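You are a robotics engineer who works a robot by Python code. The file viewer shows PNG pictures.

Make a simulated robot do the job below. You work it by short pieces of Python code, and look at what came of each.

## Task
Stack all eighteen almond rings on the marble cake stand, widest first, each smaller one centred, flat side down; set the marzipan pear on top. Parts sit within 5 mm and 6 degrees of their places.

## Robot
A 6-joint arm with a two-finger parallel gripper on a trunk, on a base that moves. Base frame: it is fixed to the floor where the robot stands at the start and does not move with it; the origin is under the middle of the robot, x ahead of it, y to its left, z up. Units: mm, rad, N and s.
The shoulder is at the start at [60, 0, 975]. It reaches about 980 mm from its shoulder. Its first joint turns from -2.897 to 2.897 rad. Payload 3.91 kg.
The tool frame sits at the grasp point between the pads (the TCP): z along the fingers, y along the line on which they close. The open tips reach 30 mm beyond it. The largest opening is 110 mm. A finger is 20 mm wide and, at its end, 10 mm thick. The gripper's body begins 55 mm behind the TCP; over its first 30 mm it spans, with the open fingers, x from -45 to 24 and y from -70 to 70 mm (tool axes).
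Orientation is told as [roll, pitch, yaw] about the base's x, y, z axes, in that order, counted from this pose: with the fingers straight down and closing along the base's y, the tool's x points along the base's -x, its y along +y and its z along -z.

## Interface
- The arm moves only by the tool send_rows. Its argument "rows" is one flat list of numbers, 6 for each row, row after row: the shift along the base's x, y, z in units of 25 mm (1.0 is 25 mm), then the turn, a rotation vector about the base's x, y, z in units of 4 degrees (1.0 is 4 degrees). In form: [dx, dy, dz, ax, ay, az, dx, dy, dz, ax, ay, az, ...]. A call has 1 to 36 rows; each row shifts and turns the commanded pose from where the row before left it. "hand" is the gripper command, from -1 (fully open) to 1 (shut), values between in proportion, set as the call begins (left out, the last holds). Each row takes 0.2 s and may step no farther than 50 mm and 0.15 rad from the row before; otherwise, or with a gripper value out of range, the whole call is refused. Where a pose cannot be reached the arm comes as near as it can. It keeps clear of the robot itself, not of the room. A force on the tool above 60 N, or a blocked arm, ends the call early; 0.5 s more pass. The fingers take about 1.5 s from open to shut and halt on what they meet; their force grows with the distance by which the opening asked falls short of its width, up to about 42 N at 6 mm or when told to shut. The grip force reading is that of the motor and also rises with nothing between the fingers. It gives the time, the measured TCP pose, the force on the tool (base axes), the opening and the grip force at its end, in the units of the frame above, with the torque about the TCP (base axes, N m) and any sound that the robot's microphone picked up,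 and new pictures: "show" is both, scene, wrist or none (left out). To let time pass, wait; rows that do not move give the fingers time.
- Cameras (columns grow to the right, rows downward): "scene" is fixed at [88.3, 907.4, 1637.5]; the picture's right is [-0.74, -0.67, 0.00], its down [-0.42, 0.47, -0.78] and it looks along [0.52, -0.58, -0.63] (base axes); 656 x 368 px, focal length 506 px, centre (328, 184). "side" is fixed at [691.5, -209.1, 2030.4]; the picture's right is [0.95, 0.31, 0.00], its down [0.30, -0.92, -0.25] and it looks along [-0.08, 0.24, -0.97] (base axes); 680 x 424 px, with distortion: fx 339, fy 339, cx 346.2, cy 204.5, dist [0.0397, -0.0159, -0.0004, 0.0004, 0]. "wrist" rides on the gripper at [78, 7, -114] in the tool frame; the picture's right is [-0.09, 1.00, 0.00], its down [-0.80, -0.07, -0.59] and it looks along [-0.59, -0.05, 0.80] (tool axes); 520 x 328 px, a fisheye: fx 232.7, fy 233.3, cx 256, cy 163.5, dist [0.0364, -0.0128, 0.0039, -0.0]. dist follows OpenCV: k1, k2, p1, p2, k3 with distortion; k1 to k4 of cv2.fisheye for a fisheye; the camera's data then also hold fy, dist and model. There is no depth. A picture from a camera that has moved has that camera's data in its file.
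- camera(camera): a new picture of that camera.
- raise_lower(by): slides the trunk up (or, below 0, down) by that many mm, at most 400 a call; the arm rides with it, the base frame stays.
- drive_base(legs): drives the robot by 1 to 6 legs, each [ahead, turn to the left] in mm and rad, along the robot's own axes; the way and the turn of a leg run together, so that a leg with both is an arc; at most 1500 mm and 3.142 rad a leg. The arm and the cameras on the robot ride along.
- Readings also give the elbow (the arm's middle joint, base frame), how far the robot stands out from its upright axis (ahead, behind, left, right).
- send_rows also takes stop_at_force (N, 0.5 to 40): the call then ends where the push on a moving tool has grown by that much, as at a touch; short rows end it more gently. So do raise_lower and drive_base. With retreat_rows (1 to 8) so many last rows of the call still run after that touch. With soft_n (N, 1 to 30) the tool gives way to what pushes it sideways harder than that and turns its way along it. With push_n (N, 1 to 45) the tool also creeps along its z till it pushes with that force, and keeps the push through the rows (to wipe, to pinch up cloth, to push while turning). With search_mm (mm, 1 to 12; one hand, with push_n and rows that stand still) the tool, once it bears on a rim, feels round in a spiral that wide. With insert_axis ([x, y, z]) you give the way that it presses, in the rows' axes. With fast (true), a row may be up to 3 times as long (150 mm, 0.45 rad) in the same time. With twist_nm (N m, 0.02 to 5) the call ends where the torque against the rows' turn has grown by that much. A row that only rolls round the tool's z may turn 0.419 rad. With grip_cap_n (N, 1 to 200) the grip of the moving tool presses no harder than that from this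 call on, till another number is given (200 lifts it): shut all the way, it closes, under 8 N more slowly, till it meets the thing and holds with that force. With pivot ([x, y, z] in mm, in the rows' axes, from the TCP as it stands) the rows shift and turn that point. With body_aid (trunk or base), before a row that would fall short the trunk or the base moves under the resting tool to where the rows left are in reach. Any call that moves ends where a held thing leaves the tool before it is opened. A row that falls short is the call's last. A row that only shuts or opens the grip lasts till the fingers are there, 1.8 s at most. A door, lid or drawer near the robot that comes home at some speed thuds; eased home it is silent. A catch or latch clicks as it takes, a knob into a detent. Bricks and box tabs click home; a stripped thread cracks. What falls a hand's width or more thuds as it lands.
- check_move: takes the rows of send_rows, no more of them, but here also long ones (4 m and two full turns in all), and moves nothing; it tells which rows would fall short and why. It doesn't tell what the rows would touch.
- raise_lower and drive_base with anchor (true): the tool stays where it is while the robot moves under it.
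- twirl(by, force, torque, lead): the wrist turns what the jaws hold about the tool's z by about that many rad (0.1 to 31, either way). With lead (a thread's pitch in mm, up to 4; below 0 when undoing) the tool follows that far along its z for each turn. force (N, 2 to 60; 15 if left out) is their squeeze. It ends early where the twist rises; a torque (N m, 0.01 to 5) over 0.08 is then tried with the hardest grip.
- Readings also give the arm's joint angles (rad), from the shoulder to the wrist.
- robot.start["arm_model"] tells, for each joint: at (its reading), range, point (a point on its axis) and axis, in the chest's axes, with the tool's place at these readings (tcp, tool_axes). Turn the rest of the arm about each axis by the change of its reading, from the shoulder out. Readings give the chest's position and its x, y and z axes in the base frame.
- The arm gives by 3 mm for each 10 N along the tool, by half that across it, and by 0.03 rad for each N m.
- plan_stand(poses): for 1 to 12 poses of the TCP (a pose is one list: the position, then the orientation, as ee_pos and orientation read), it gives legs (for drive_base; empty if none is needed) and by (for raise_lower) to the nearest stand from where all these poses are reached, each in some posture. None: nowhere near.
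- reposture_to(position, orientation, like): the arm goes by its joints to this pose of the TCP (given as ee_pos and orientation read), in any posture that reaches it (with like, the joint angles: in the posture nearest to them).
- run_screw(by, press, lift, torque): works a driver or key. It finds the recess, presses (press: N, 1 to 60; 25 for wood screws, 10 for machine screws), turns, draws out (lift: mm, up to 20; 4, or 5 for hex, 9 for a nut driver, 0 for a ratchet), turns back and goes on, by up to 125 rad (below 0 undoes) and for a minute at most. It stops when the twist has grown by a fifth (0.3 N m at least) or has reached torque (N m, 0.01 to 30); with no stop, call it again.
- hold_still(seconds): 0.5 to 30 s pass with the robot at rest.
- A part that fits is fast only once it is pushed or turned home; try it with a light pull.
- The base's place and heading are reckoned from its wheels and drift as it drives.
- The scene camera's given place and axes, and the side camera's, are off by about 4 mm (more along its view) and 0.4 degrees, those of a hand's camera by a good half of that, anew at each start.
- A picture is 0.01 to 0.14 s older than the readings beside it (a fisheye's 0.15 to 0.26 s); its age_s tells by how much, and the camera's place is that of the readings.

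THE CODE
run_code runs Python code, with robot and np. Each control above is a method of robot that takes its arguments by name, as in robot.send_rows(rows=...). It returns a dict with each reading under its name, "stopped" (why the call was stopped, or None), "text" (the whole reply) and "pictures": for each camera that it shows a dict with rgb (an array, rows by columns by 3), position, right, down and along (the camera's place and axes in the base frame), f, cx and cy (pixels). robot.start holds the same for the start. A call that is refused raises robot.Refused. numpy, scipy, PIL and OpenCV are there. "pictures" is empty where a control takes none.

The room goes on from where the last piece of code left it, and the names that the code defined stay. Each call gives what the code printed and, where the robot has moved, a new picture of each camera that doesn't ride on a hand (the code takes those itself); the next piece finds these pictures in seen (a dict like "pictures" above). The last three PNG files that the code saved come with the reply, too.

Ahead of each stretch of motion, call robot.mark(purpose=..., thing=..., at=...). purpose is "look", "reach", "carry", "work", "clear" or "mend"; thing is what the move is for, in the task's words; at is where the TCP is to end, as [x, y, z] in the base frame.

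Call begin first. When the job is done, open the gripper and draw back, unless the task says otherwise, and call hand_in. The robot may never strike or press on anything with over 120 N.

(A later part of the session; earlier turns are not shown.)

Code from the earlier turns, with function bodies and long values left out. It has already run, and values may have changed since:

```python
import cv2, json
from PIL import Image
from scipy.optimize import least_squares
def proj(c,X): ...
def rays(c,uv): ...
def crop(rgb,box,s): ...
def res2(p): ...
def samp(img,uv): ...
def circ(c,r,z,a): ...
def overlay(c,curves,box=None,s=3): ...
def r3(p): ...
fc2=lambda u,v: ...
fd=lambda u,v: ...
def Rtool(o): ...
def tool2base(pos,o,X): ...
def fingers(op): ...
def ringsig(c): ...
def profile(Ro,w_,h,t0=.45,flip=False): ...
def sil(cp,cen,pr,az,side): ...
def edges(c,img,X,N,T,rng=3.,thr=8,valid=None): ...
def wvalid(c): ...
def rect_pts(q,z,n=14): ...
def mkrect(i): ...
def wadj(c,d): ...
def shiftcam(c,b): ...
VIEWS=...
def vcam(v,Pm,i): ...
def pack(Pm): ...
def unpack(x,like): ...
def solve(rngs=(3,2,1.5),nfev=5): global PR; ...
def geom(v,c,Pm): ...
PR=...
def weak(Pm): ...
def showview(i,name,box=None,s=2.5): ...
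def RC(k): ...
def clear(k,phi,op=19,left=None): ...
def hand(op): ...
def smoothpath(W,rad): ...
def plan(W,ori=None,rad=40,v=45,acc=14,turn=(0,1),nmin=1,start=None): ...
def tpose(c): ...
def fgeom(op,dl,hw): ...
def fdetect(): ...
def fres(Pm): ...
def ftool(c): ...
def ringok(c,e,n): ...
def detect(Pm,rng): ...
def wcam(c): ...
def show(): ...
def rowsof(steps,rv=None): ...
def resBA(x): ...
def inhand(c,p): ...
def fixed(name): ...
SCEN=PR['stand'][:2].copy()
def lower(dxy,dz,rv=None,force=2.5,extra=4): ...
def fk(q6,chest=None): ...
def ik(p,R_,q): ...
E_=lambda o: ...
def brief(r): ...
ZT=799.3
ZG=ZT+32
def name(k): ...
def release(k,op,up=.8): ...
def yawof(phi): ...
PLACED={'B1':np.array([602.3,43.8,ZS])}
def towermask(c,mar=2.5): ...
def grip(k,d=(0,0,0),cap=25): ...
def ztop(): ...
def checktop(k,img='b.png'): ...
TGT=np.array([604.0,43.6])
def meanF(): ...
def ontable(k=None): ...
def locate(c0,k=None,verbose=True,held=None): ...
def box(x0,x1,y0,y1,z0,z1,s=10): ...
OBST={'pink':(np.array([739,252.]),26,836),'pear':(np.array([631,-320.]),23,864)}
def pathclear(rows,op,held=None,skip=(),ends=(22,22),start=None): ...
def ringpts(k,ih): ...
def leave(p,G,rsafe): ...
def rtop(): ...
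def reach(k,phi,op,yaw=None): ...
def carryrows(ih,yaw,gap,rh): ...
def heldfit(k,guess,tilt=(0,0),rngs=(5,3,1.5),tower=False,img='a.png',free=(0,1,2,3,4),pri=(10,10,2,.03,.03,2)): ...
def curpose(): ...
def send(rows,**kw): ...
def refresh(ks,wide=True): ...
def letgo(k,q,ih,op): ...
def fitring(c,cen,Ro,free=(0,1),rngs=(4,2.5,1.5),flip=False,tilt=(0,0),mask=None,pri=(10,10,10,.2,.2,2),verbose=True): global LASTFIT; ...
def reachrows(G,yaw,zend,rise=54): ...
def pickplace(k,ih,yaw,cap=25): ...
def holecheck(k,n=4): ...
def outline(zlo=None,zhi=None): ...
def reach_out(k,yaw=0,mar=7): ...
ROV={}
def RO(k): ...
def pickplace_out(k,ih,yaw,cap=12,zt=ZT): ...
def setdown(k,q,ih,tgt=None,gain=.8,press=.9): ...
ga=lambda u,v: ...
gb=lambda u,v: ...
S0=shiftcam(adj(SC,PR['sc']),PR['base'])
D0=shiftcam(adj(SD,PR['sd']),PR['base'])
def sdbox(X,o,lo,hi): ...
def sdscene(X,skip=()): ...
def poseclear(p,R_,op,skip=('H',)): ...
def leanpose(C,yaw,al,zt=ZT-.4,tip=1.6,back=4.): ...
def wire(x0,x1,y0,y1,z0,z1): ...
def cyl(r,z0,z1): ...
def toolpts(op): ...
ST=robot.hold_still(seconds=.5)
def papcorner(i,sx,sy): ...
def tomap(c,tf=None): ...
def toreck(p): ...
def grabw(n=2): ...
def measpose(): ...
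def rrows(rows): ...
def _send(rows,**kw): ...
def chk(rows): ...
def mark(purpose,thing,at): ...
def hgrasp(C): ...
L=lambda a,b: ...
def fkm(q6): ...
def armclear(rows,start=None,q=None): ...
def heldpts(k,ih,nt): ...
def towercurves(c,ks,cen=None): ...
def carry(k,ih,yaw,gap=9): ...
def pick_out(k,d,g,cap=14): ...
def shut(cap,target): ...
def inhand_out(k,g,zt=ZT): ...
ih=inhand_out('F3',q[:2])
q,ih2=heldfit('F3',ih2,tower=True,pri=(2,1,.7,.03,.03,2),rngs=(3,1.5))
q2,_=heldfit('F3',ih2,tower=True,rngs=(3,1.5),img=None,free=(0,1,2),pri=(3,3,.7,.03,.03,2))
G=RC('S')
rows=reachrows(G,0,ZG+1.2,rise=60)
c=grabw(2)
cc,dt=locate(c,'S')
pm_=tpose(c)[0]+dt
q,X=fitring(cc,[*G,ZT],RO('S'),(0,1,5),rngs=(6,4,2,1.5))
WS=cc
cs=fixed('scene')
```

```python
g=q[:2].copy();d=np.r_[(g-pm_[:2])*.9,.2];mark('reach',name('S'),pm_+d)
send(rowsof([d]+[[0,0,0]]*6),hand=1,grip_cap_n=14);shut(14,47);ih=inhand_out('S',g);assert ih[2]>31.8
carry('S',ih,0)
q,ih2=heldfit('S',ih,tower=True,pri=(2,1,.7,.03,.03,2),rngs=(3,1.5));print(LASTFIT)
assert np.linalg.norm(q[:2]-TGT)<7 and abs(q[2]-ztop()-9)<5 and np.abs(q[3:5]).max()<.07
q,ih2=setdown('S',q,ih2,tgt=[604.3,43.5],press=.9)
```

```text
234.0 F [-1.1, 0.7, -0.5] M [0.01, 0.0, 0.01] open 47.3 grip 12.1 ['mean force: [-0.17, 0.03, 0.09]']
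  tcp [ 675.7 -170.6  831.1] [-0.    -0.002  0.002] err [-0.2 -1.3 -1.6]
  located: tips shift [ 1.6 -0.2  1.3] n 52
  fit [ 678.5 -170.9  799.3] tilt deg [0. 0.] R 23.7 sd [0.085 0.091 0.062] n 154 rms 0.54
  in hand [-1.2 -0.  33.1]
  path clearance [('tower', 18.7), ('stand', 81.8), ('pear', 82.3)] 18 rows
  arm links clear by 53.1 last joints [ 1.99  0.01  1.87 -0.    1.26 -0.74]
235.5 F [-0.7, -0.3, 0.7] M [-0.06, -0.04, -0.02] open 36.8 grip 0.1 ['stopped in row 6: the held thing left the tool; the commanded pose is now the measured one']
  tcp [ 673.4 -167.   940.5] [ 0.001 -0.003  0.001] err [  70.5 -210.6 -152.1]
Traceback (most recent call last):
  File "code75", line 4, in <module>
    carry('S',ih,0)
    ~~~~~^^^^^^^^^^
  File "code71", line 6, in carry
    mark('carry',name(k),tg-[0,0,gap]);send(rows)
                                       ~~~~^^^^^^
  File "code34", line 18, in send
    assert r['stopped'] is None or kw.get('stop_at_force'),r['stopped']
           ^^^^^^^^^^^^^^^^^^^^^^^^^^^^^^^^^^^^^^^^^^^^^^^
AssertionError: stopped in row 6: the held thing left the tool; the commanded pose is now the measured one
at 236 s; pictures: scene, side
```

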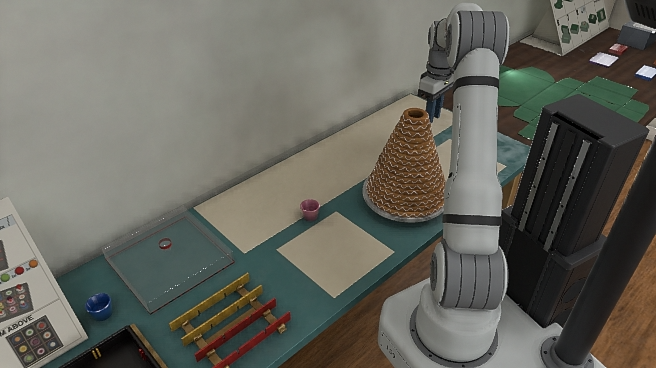

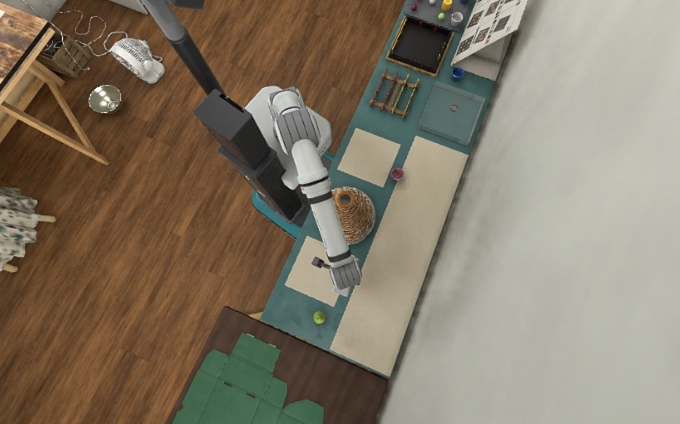

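```python
print(ST['text'])
c=grabw(3);cc,dt=locate(c,'S');print(tpose(c)[0]+dt)
Image.fromarray(crop(c['rgb'],(0,0,520,230),3)).save('a.png')
cd=fixed('side');Image.fromarray(crop(cd['rgb'],(270,220,420,370),6)).save('b.png')
```

```text
time: 235.5
ee_pos: [670.0, -182.2, 942.1]
orientation: [-0.002, -0.002, -0.026]
contact_force: [-0.7, -0.3, 0.7]
moment: [-0.06, -0.04, -0.02]
opening: 36.8
grip_force: 0.1
joint angles: [2.166, 0.613, 0.0, 1.428, 0.0, 1.101, -0.918]
elbow: [466.9, 97.8, 1282.2]
joints allow a turn about the tool's z of: [3.84, -2.094]
trunk travel left (down, up): [-400.0, 210.0]
robot x, y, heading: [292.9, 254.2, 1.223]
stands out: [260.0, 341.0, 263.0, 558.0]
chest position: [291.2, 252.3, 975.0]
chest axes: [[0.341, 0.94, -0.0007], [-0.94, 0.341, -0.0014], [-0.0011, 0.0011, 1.0]]
stopped in row 6: the held thing left the tool; the commanded pose is now the measured one
  located: tips shift [ 0.7 -1.   0.4] n 76
[ 674.79239404 -167.13738428  941.58622289]
at 237 s; pictures: a.png, b.png
```

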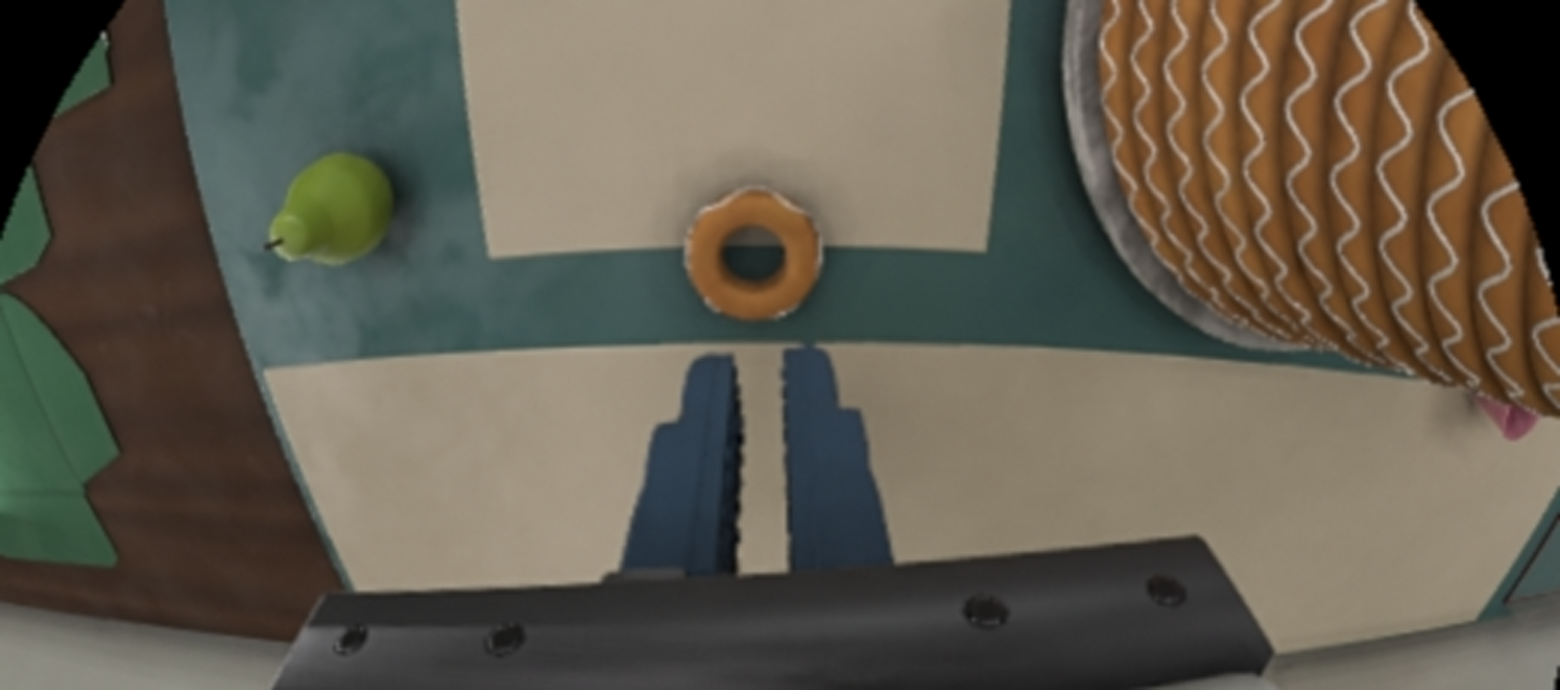

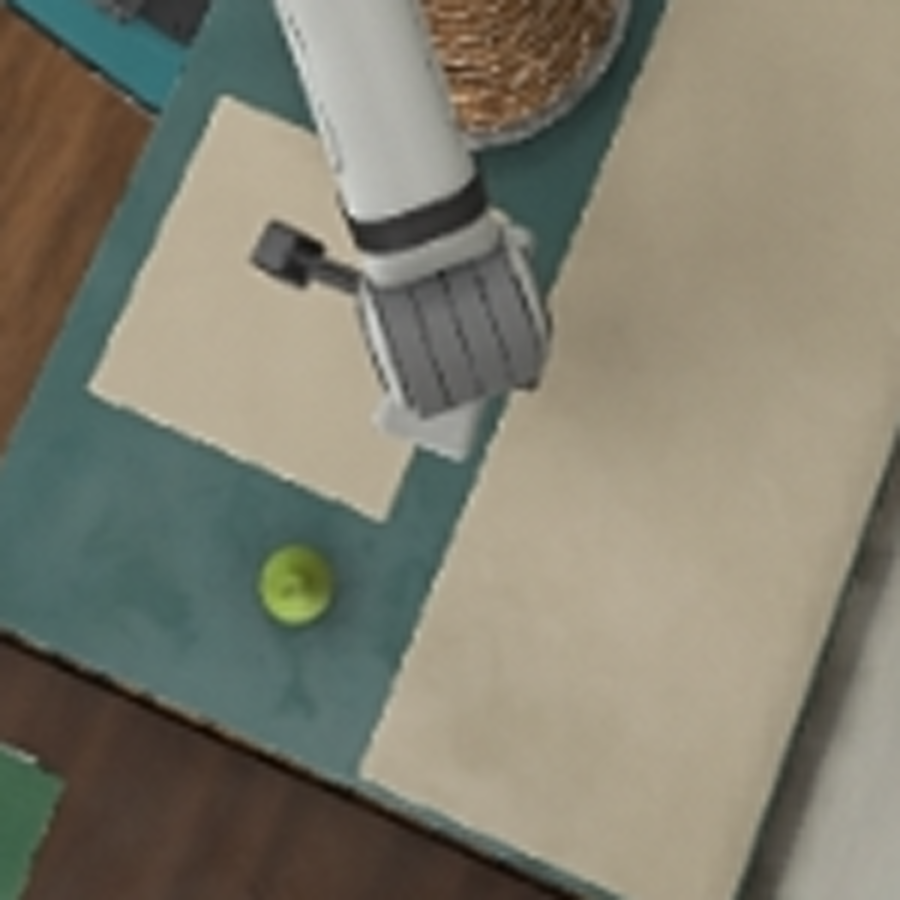

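```python
LOG=[];WS2=cc
q,X=fitring(cc,[*g,ZT],RO('S'),(0,1,5),rngs=(6,4,2,1.5));pm_=tpose(c)[0]+dt;d=np.r_[q[:2],ZT+32]-pm_;p,_=curpose();e_=p+d
rows=np.vstack([plan([[e_[0],e_[1],e_[2]+60],e_+[0,0,4]],[0,0,0],v=30,acc=10),rowsof([[0,0,-2.5],[0,0,-1.5],[0,0,0],[0,0,0]])])
mark('mend',name('S'),e_);send(rows,hand=hand(64),grip_cap_n=20)
c=grabw(3);cc,dt=locate(c,'S');pm_=tpose(c)[0]+dt;print('tcp in map',pm_);q,X=fitring(cc,[*q[:2],ZT],RO('S'),(0,1,5),rngs=(6,4,2,1.5))
```

```text
fit [ 677.2 -171.   799.3] tilt deg [0. 0.] R 23.5 sd [0.121 0.128 0.089] n 172 rms 0.49
239.8 F [0.4, 0.0, 0.4] M [0.02, -0.04, 0.0] open 63.4 grip 0.1 ['mean force: [0.12, 0.02, 0.16]']
  tcp [ 673.4 -170.9  830.1] [ 0.001 -0.001  0.002] err [-3.1 -0.9 -0.8]
  located: tips shift [ 2.5 -0.   1. ] n 47
tcp in map [ 675.94286445 -170.90295459  831.06290072]
  fit [ 676.6 -171.   799.3] tilt deg [0. 0.] R 23.6 sd [0.082 0.084 0.059] n 166 rms 0.49
at 240 s; pictures: scene, side
```

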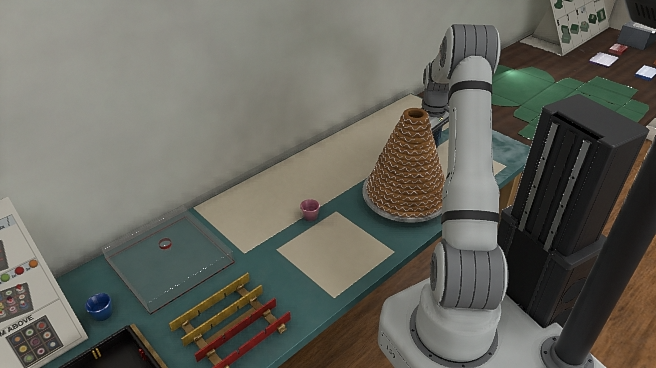

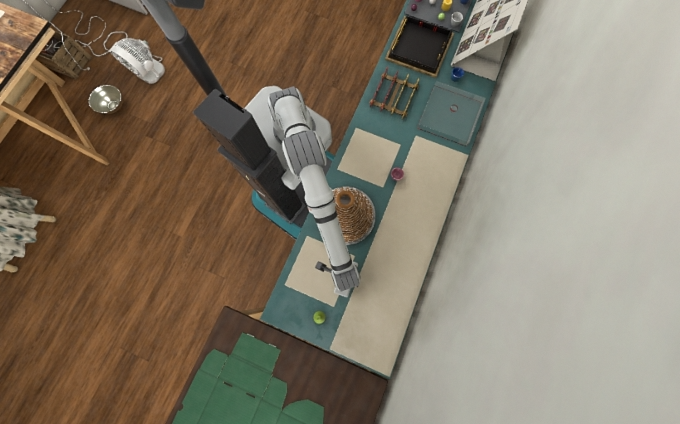

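```python
g=q[:2].copy();send(rowsof([[.5,0,-.3]]+[[0,0,0]]*5),hand=1,grip_cap_n=14);shut(14,47);ih=inhand_out('S',g)
c=grabw(2);Image.fromarray(crop(c['rgb'],(190,70,320,180),8)).save('a.png')
```

```text
242.6 F [-0.7, -0.1, -0.2] M [-0.05, -0.02, -0.04] open 45.8 grip 11.8 ['mean force: [-0.09, -0.2, -0.21]']
  tcp [ 676.4 -169.8  831.4] [-0.001  0.003  0.002] err [2.4 1.1 1.6]
  located: tips shift [ 1.4 -1.5  0.2] n 53
  fit [ 677.1 -171.3  799.3] tilt deg [0. 0.] R 23.7 sd [0.084 0.093 0.062] n 151 rms 0.51
  in hand [ 0.6  0.  32.3]
at 243 s; pictures: scene, side, a.png
```

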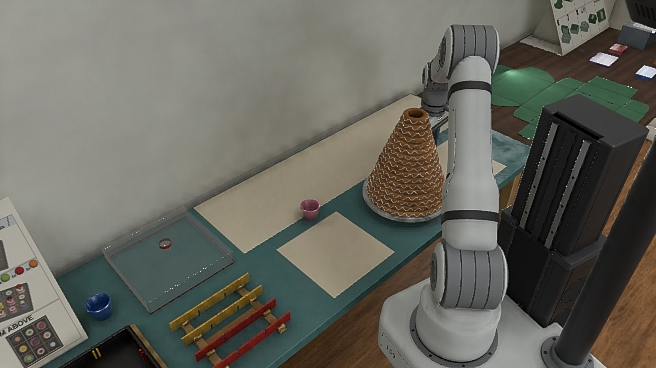

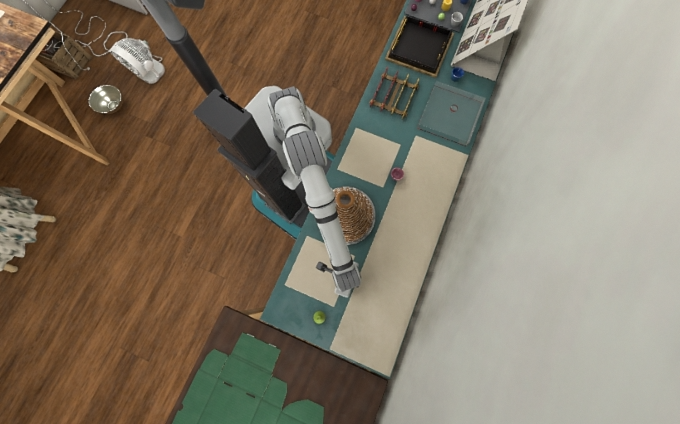

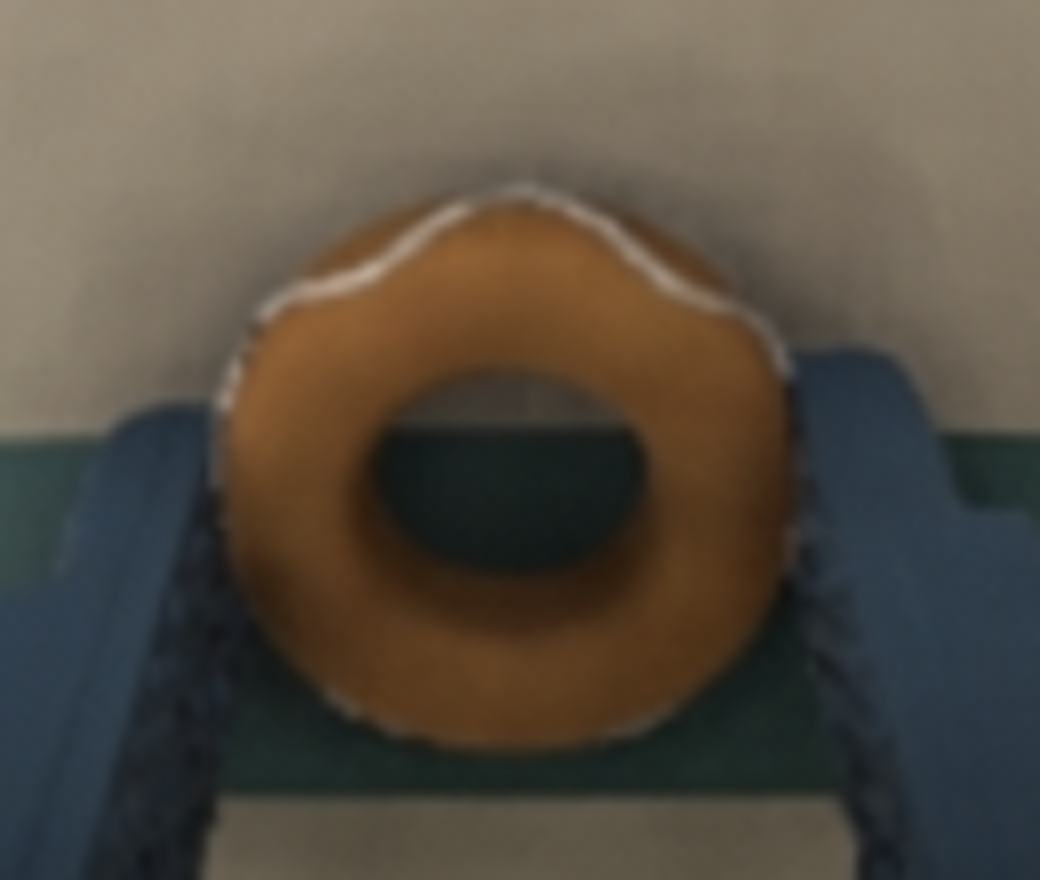

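```python
mark('mend',name('S'),curpose()[0]+[0,0,18])
send(rowsof([[0,0,0],[0,0,1],[0,0,2],[0,0,4],[0,0,5],[0,0,4],[0,0,2],[0,0,0],[0,0,0]]),hand=1,grip_cap_n=20)
q,ih1=heldfit('S',ih,pri=(3,2,2,.1,.1,2),rngs=(4,2,1.5),img=None)
c=grabw(2);Image.fromarray(crop(c['rgb'],(190,70,320,180),8)).save('a.png')
```

```text
244.5 F [-0.2, 0.8, -1.1] M [0.02, -0.03, 0.02] open 45.4 grip 20.5 ['mean force: [-0.06, -0.11, -0.42]']
  tcp [ 676.9 -168.7  849.8] [-0.     0.004  0.003] err [1.8 1.7 1.2]
  ring [ 675.2 -168.7  819.5] tilt [-0.8  1.7] in hand [ 1.6  0.  30.3]
at 245 s; pictures: scene, side, a.png
```

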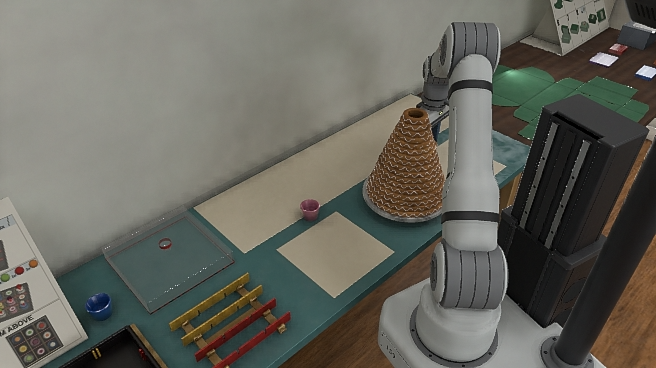

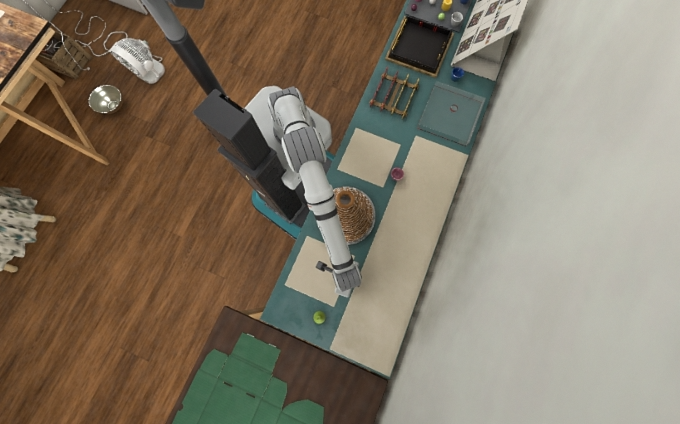

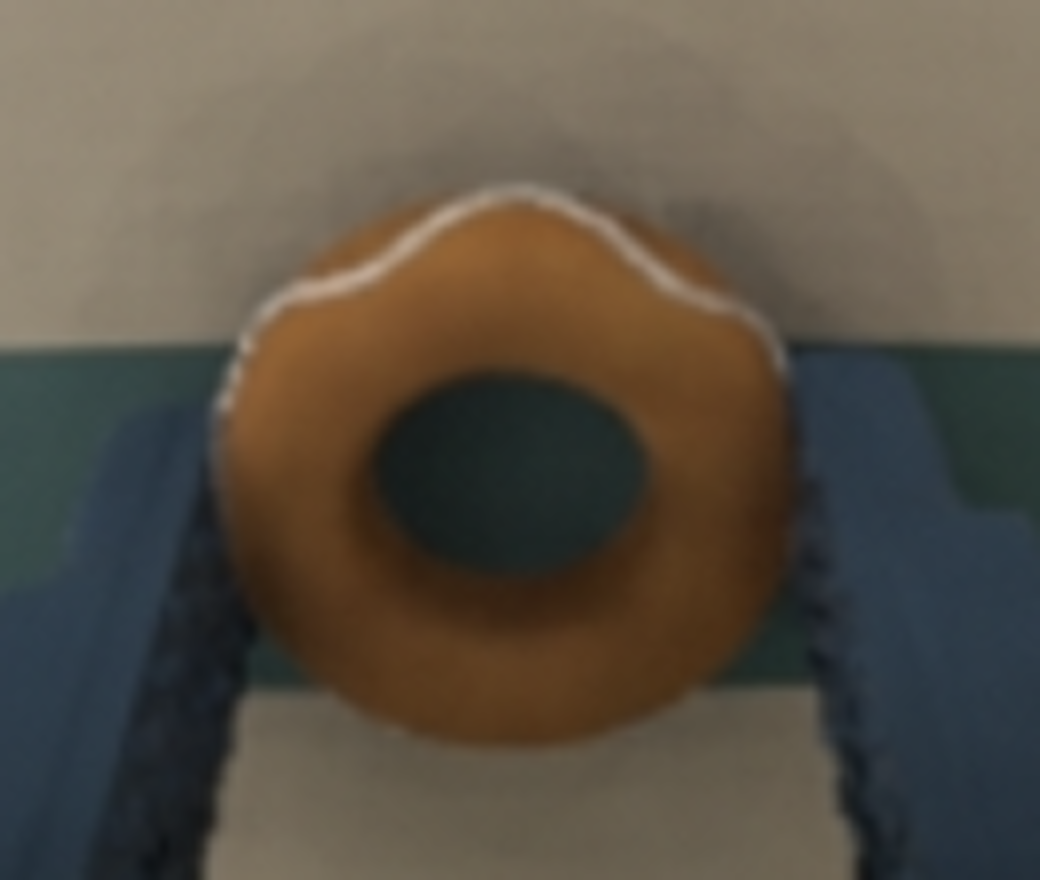

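```python
REF=c
def rigid(k,ih,img='a.png'):
    c=grabw(2);cc,dt=locate(c,k,verbose=False);t,Rt=tpose(c);x=t+dt+Rt@ih
    a,b=[cv2.GaussianBlur(im['rgb'][88:118,232:278].mean(-1).astype(np.float32),(0,0),.7) for im in(REF,c)]
    w_=np.eye(2,3,dtype=np.float32);w_=cv2.findTransformECC(a,b,w_,cv2.MOTION_TRANSLATION)[1]
    print('  held at',x.round(1),'off axis',(x[:2]-SCEN).round(1),'seat',round(ztop(),1),'picture shift',w_[:,2].round(2))
    Image.fromarray(crop(c['rgb'],(170,20,340,180),6)).save(img);return x
carry('S',ih,0);x=rigid('S',ih);assert np.linalg.norm(x[:2]-SCEN)<7 and abs(x[2]-ztop()-9)<5
d=(np.array([604.3,43.5])-x[:2])*.8;dz=x[2]-ztop()+.8
send(rowsof(np.vstack([np.c_[np.outer([.55,.45,0,0],d),-dz*np.array([.35,.3,.2,.15])],[[0,0,0]]*3])));x=rigid('S',ih)
```

```text
path clearance [('tower', 18.5), ('stand', 84.4), ('pear', 92.1)] 18 rows
  arm links clear by 60.7 last joints [ 1.99  0.02  1.87 -0.    1.26 -0.74]
248.2 F [0.3, 0.0, -0.7] M [0.02, 0.02, 0.04] open 45.4 grip 20.7 ['mean force: [-0.3, 0.22, -0.37]']
  tcp [ 605.4   41.6 1091.2] [ 0.001  0.004 -0.001] err [ 0.7 -2.  -0.5]
  held at [ 605.2   40.9 1059.9] off axis [ 0.9 -2.9] seat 1050.5 picture shift [-0.25  1.83]
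249.7 F [1.2, 0.5, 0.0] M [0.0, -0.04, 0.01] open 45.4 grip 20.5 ['mean force: [-0.07, -0.1, -0.26]']
  tcp [ 604.8   43.5 1081. ] [-0.     0.004  0.002] err [ 0.7 -1.6 -0.4]
  held at [ 604.9   42.4 1049.3] off axis [ 0.7 -1.4] seat 1050.5 picture shift [0.15 0.91]
at 250 s; pictures: scene, side, a.png
```

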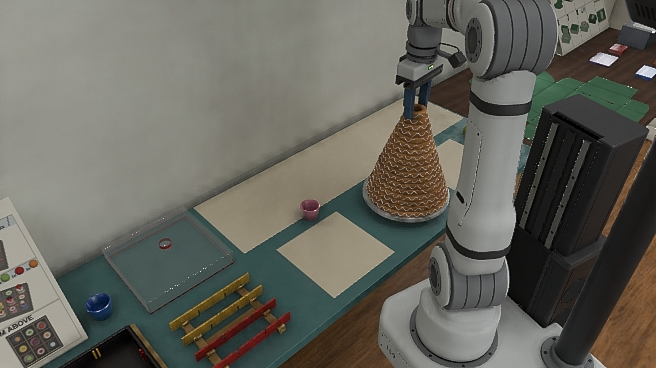

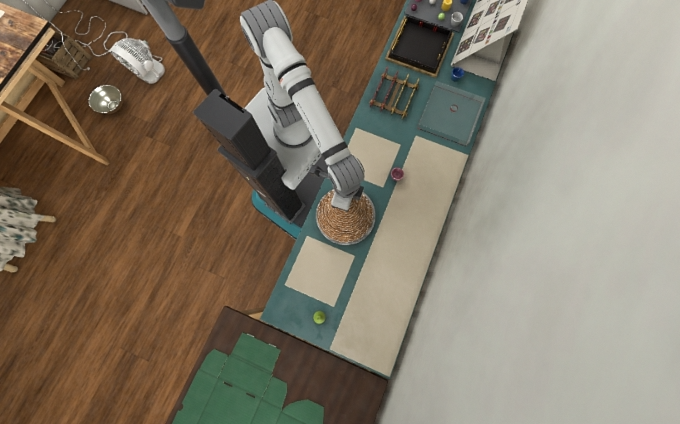

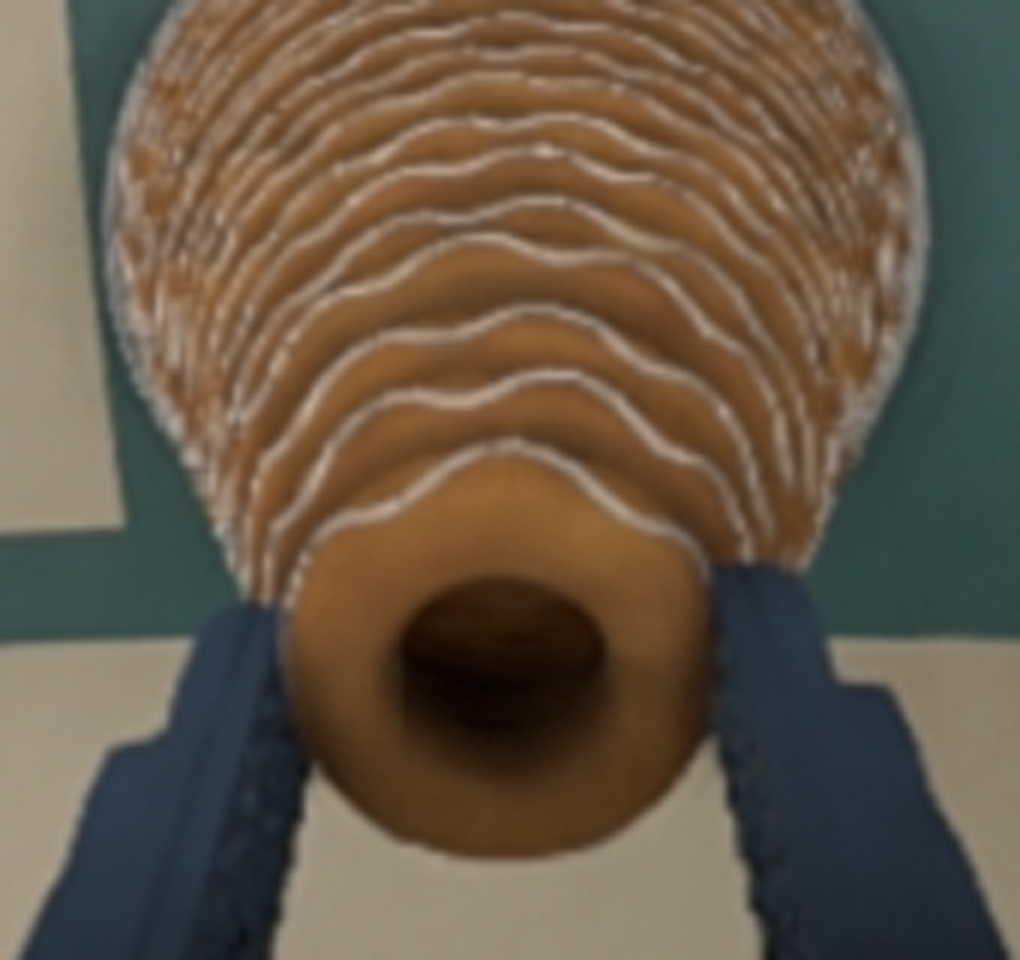

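```python
send(rowsof([[-.2,.7,-.5],[0,0,-.5],[0,0,0],[0,0,0],[0,0,0]]));x=rigid('S',ih)
# pear: shape and place from the two close views and the fixed cameras
def pearmask(c):
    r=c['rgb'].astype(np.float32);return (r[...,1]-r[...,2])/(r.sum(-1)+15)+.5*np.minimum(r[...,1]-r[...,0],8)/(r.sum(-1)+15)
PV=[WS,WS2,S0,D0,vcam(VIEWS[3],PR,3)];ims=[]
for c in PV:
    u=proj(c,[631,-320,828])[0].astype(int);h=int(50*c['f']/np.linalg.norm(c['position']-[631,-320,828]))+3;b=(max(0,u[0]-h),max(0,u[1]-h),max(0,u[0]-h)+2*h,max(0,u[1]-h)+2*h)
    ims.append(np.vstack([cv2.resize(crop(c['rgb'],b,1),(300,300),interpolation=cv2.INTER_CUBIC),cv2.resize(crop(np.dstack([pearmask(c)*700]*3),b,1),(300,300),interpolation=cv2.INTER_CUBIC)]))
Image.fromarray(np.hstack(ims)).save('b.png')
```

```text
250.8 F [-0.8, -0.8, 2.4] M [-0.03, 0.01, 0.01] open 45.4 grip 20.3 ['mean force: [-0.25, -0.91, 2.65]']
  tcp [ 605.6   44.8 1080.1] [-0.002  0.002  0.001] err [ 1.5 -0.7 -0.3]
  held at [ 604.5   43.7 1048.9] off axis [ 0.2 -0.1] seat 1050.5 picture shift [0.1  0.92]
at 251 s; pictures: scene, side, a.png, b.png
```

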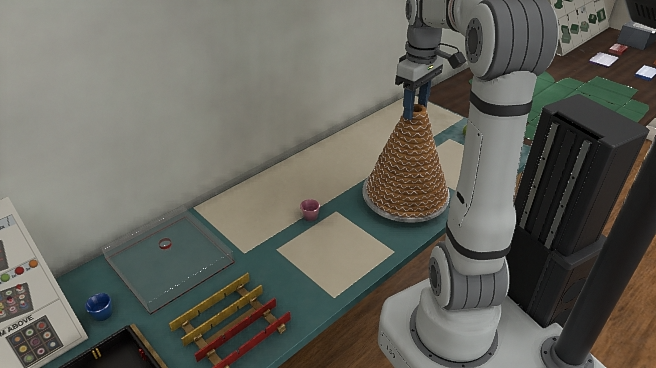

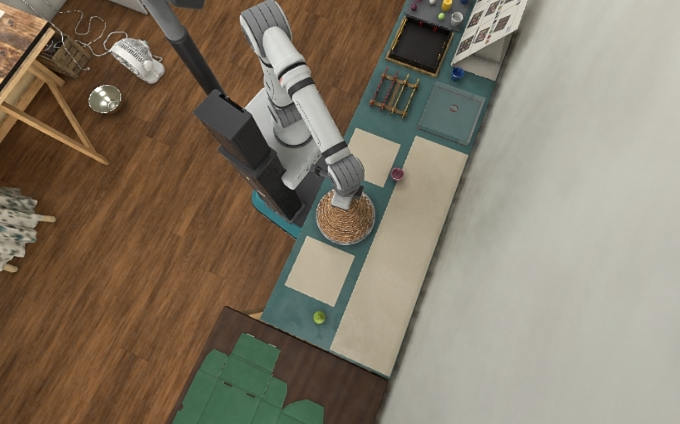

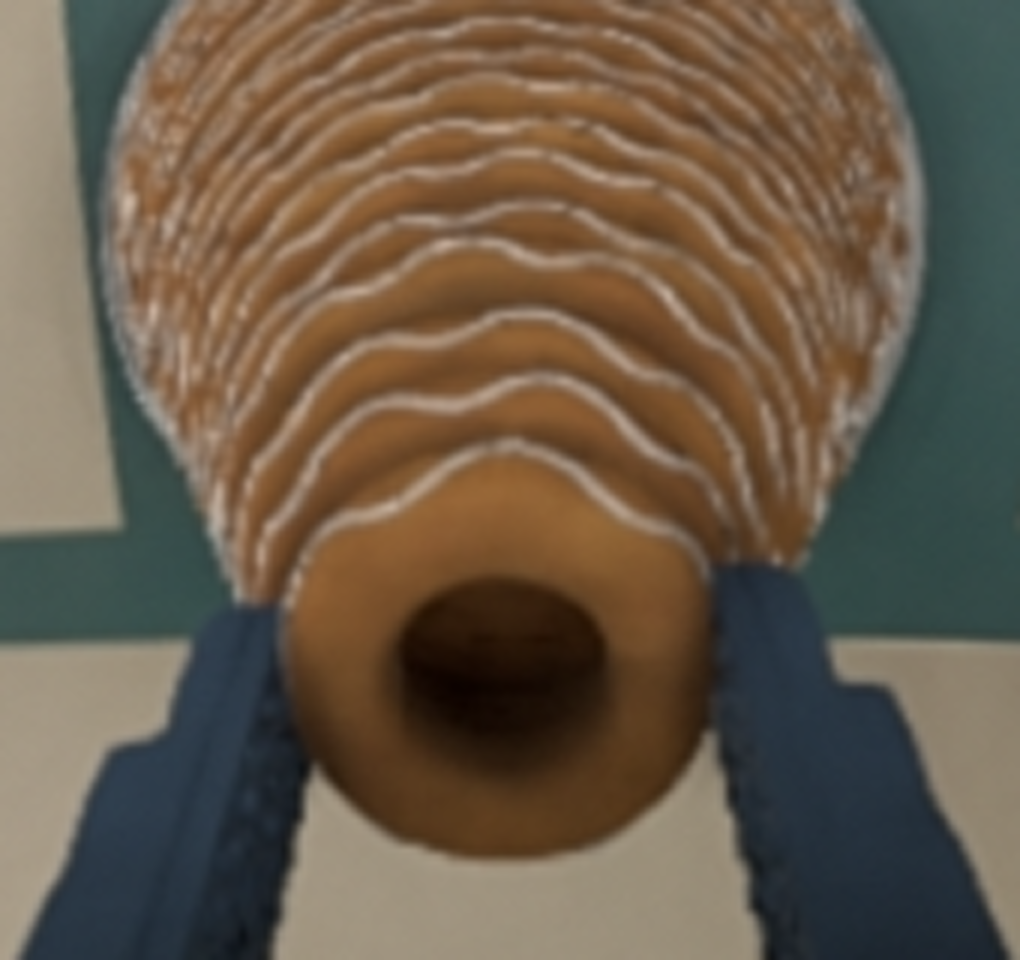

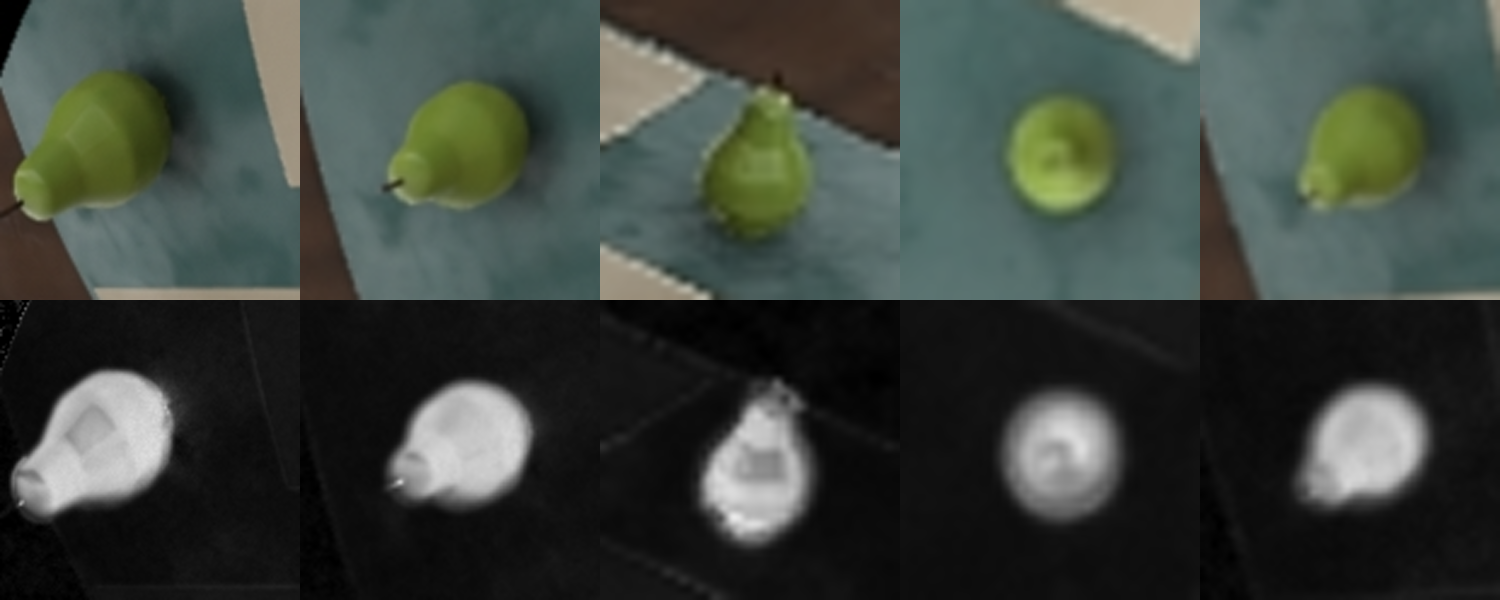

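```python
release('S',58,up=1.1);assert abs(ST['contact_force'][2])<2
PLACED['S']=np.r_[x[:2],1049.3]
c=grabw(2);Image.fromarray(crop(c['rgb'],(170,20,340,180),5)).save('a.png')
def contour(c,cen,rad=48,valid=None):
    m=pearmask(c);u=proj(c,cen)[0];h=int(rad*c['f']/np.linalg.norm(c['position']-cen))+3;x0,y0=max(0,int(u[0])-h),max(0,int(u[1])-h)
    sub=cv2.resize(m[y0:y0+2*h,x0:x0+2*h],None,fx=4,fy=4,interpolation=cv2.INTER_CUBIC);cn=max(cv2.findContours((sub>.15).astype(np.uint8),cv2.RETR_EXTERNAL,cv2.CHAIN_APPROX_NONE)[0],key=len)[:,0]
    cn=cn[np.linspace(0,len(cn)-1,90).astype(int)];return (cn+.5)/4-.5+[x0,y0]
KZ=np.array([0,.07,.17,.3,.42,.55,.68,.82,.93,1.]);ZZ=np.linspace(0,1,70)
def pearsd(c,uv,base,Hh,rs,axis=(0,0)):
    Dd=rays(c,uv);C=np.asarray(base)+np.outer(ZZ*Hh,[axis[0],axis[1],1]);t=(C[None,:,2]-c['position'][2])/Dd[:,2:3]
    P_=c['position'][None,None,:2]+Dd[:,None,:2]*t[...,None]-C[None,:,:2];rho=np.linalg.norm(P_,axis=2);d=rho-np.interp(ZZ,KZ,rs);i=d.argmin(1);k=np.arange(len(i))
    n=P_[k,i]/rho[k,i][:,None];sc=1/np.sqrt(1+((n*Dd[:,:2]).sum(1)/Dd[:,2])**2);return d[k,i]*sc
CT=[contour(c,np.array([631,-320,828.])) for c in PV];r0=np.array([9,15,19.5,21,19.5,15,10.5,8.5,7,4.])
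def pres(p): return np.concatenate([pearsd(c,uv,[p[0],p[1],ZT-.3],p[2],p[3:])/w_ for c,uv,w_ in zip(PV,CT,(.5,.6,1.2,1.5,.9))]+[(p[3:]-r0)/3])
s=least_squares(pres,np.r_[631,-320,58,r0],loss='soft_l1');PEAR=s.x;print(PEAR[:3].round(1),'r',PEAR[3:].round(1),'z',(KZ*PEAR[2]).round(1),np.median(abs(s.fun)))
ims=[]
for c in PV[:3]:
    u=proj(c,[631,-320,828])[0].astype(int);h=int(50*c['f']/np.linalg.norm(c['position']-[631,-320,828]))+3;b=(max(0,u[0]-h),max(0,u[1]-h),max(0,u[0]-h)+2*h,max(0,u[1]-h)+2*h)
    ims.append(cv2.resize(overlay(c,[(circ(PEAR[:2],r_,ZT+z_*PEAR[2],np.arange(24)*np.pi/12),(255,0,0)) for z_,r_ in zip(KZ,PEAR[3:])],b,450/(2*h)),(450,450)))
Image.fromarray(np.hstack(ims)).save('b.png')
```

```text
251.5 F [0.1, -0.5, -1.6] M [0.0, 0.02, 0.01] open 58.6 grip 0.0 []
  tcp [ 604.    44.8 1080.9] [-0.002  0.003  0.002] err [-0.3 -0.6 -0.5]
[ 629.7 -318.    54.9] r [ 8.1 11.9 16.3 18.9 19.1 16.9 12.9  9.7  8.5  6.6] z [ 0.   3.8  9.3 16.5 23.  30.2 37.3 45.  51.  54.9] 0.6311830568223127
at 252 s; pictures: scene, side, a.png, b.png
```

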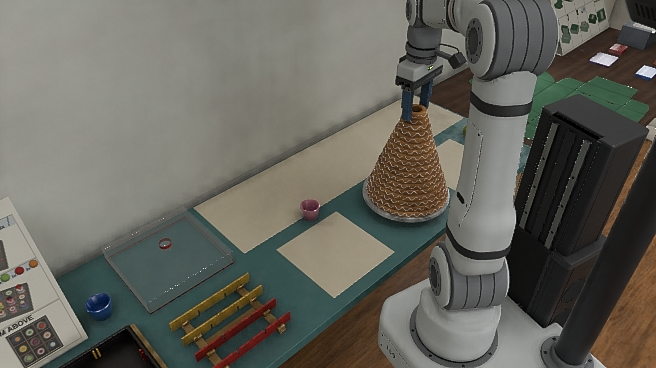

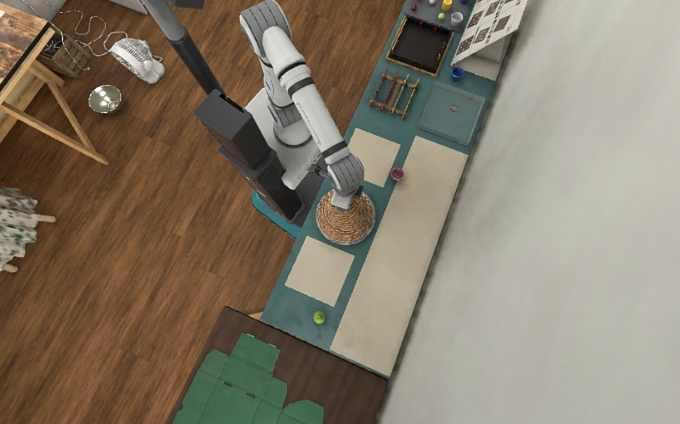

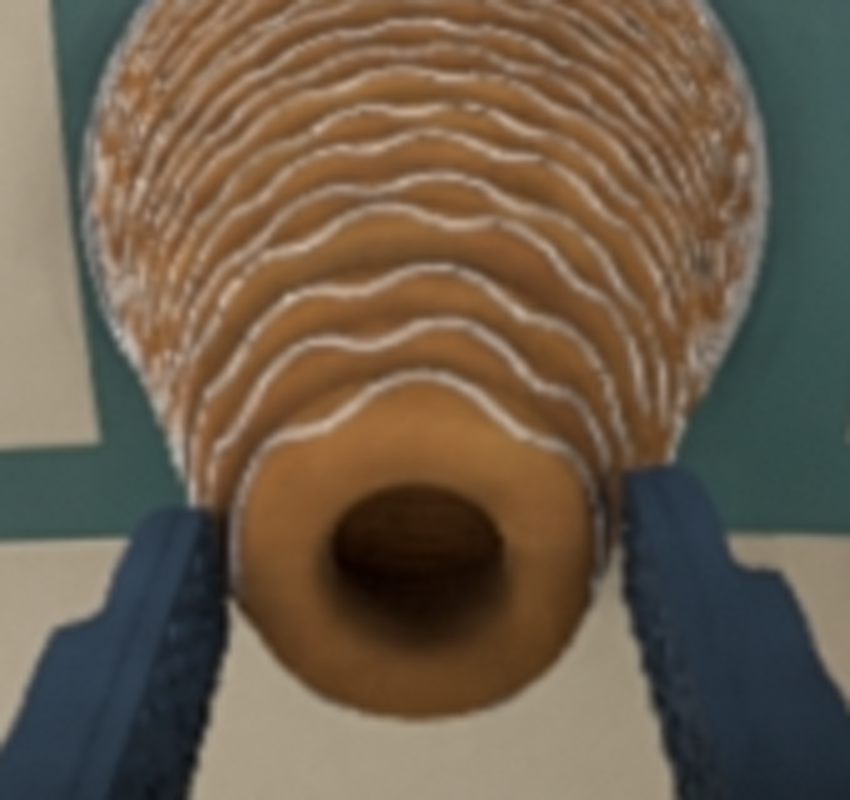

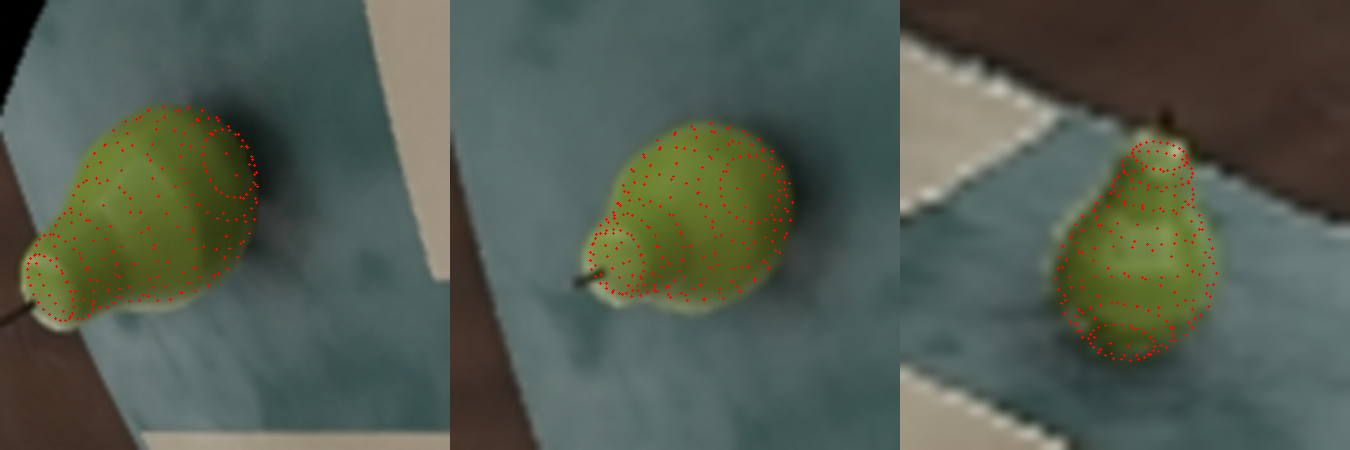

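```python
G=np.array([630.5,-318.3]);OBST['pear']=(G,21.5,868);ZP=ZT+42
p,_=curpose();dv=(G-p[:2])/np.linalg.norm(G-p[:2])
rows=np.vstack([plan([p+[0,0,60],np.r_[p[:2]+dv*90,p[2]+56],[G[0],G[1],965],[G[0],G[1],ZP+5]],[0,0,0],rad=[22,45,45]),rowsof([[0,0,-3],[0,0,-2],[0,0,0],[0,0,0]])])
ck=chk(rows);print(ck);assert 'every' in ck and pathclear(rows,62,ends=(22,0))>5 and armclear(rows)>25
mark('reach','marzipan pear',np.r_[G,ZP]);send(rows,hand=hand(62))
WP=grabw(3);cc,dt=locate(WP);print(tpose(WP)[0]+dt)
Image.fromarray(overlay(wcam(WP),[(circ(G,r_+1,ZT+z_*57,np.arange(24)*np.pi/12),(255,0,0)) for z_,r_ in zip(KZ,PEAR[3:])],(170,60,340,205),7)).save('a.png')
holecheck('S');cs=fixed('scene');Image.fromarray(crop(cs['rgb'],(355,90,465,230),7)).save('b.png')
```

```text
every row is in reach
  path clearance [('pear', 9.5), ('tower', 13.2), ('stand', 201.8)] 20 rows
  arm links clear by 74.6 last joints [ 2.34  1.02  0.95 -0.    1.18 -1.09]
255.6 F [-0.7, 0.9, 0.8] M [-0.03, 0.0, 0.03] open 62.2 grip 0.2 ['mean force: [-0.03, -0.69, 0.19]']
  tcp [ 631.5 -317.7  841.3] [-0.002 -0.003 -0.   ] err [ 1.   0.6 -0. ]
  located: tips shift [ 1.  -0.9  1.1] n 41
[ 632.42378245 -318.53159855  842.40623072]
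  hole check S off axis [-2.3  1.3] dR 0.6 n 60
at 256 s; pictures: scene, side, a.png, b.png
```

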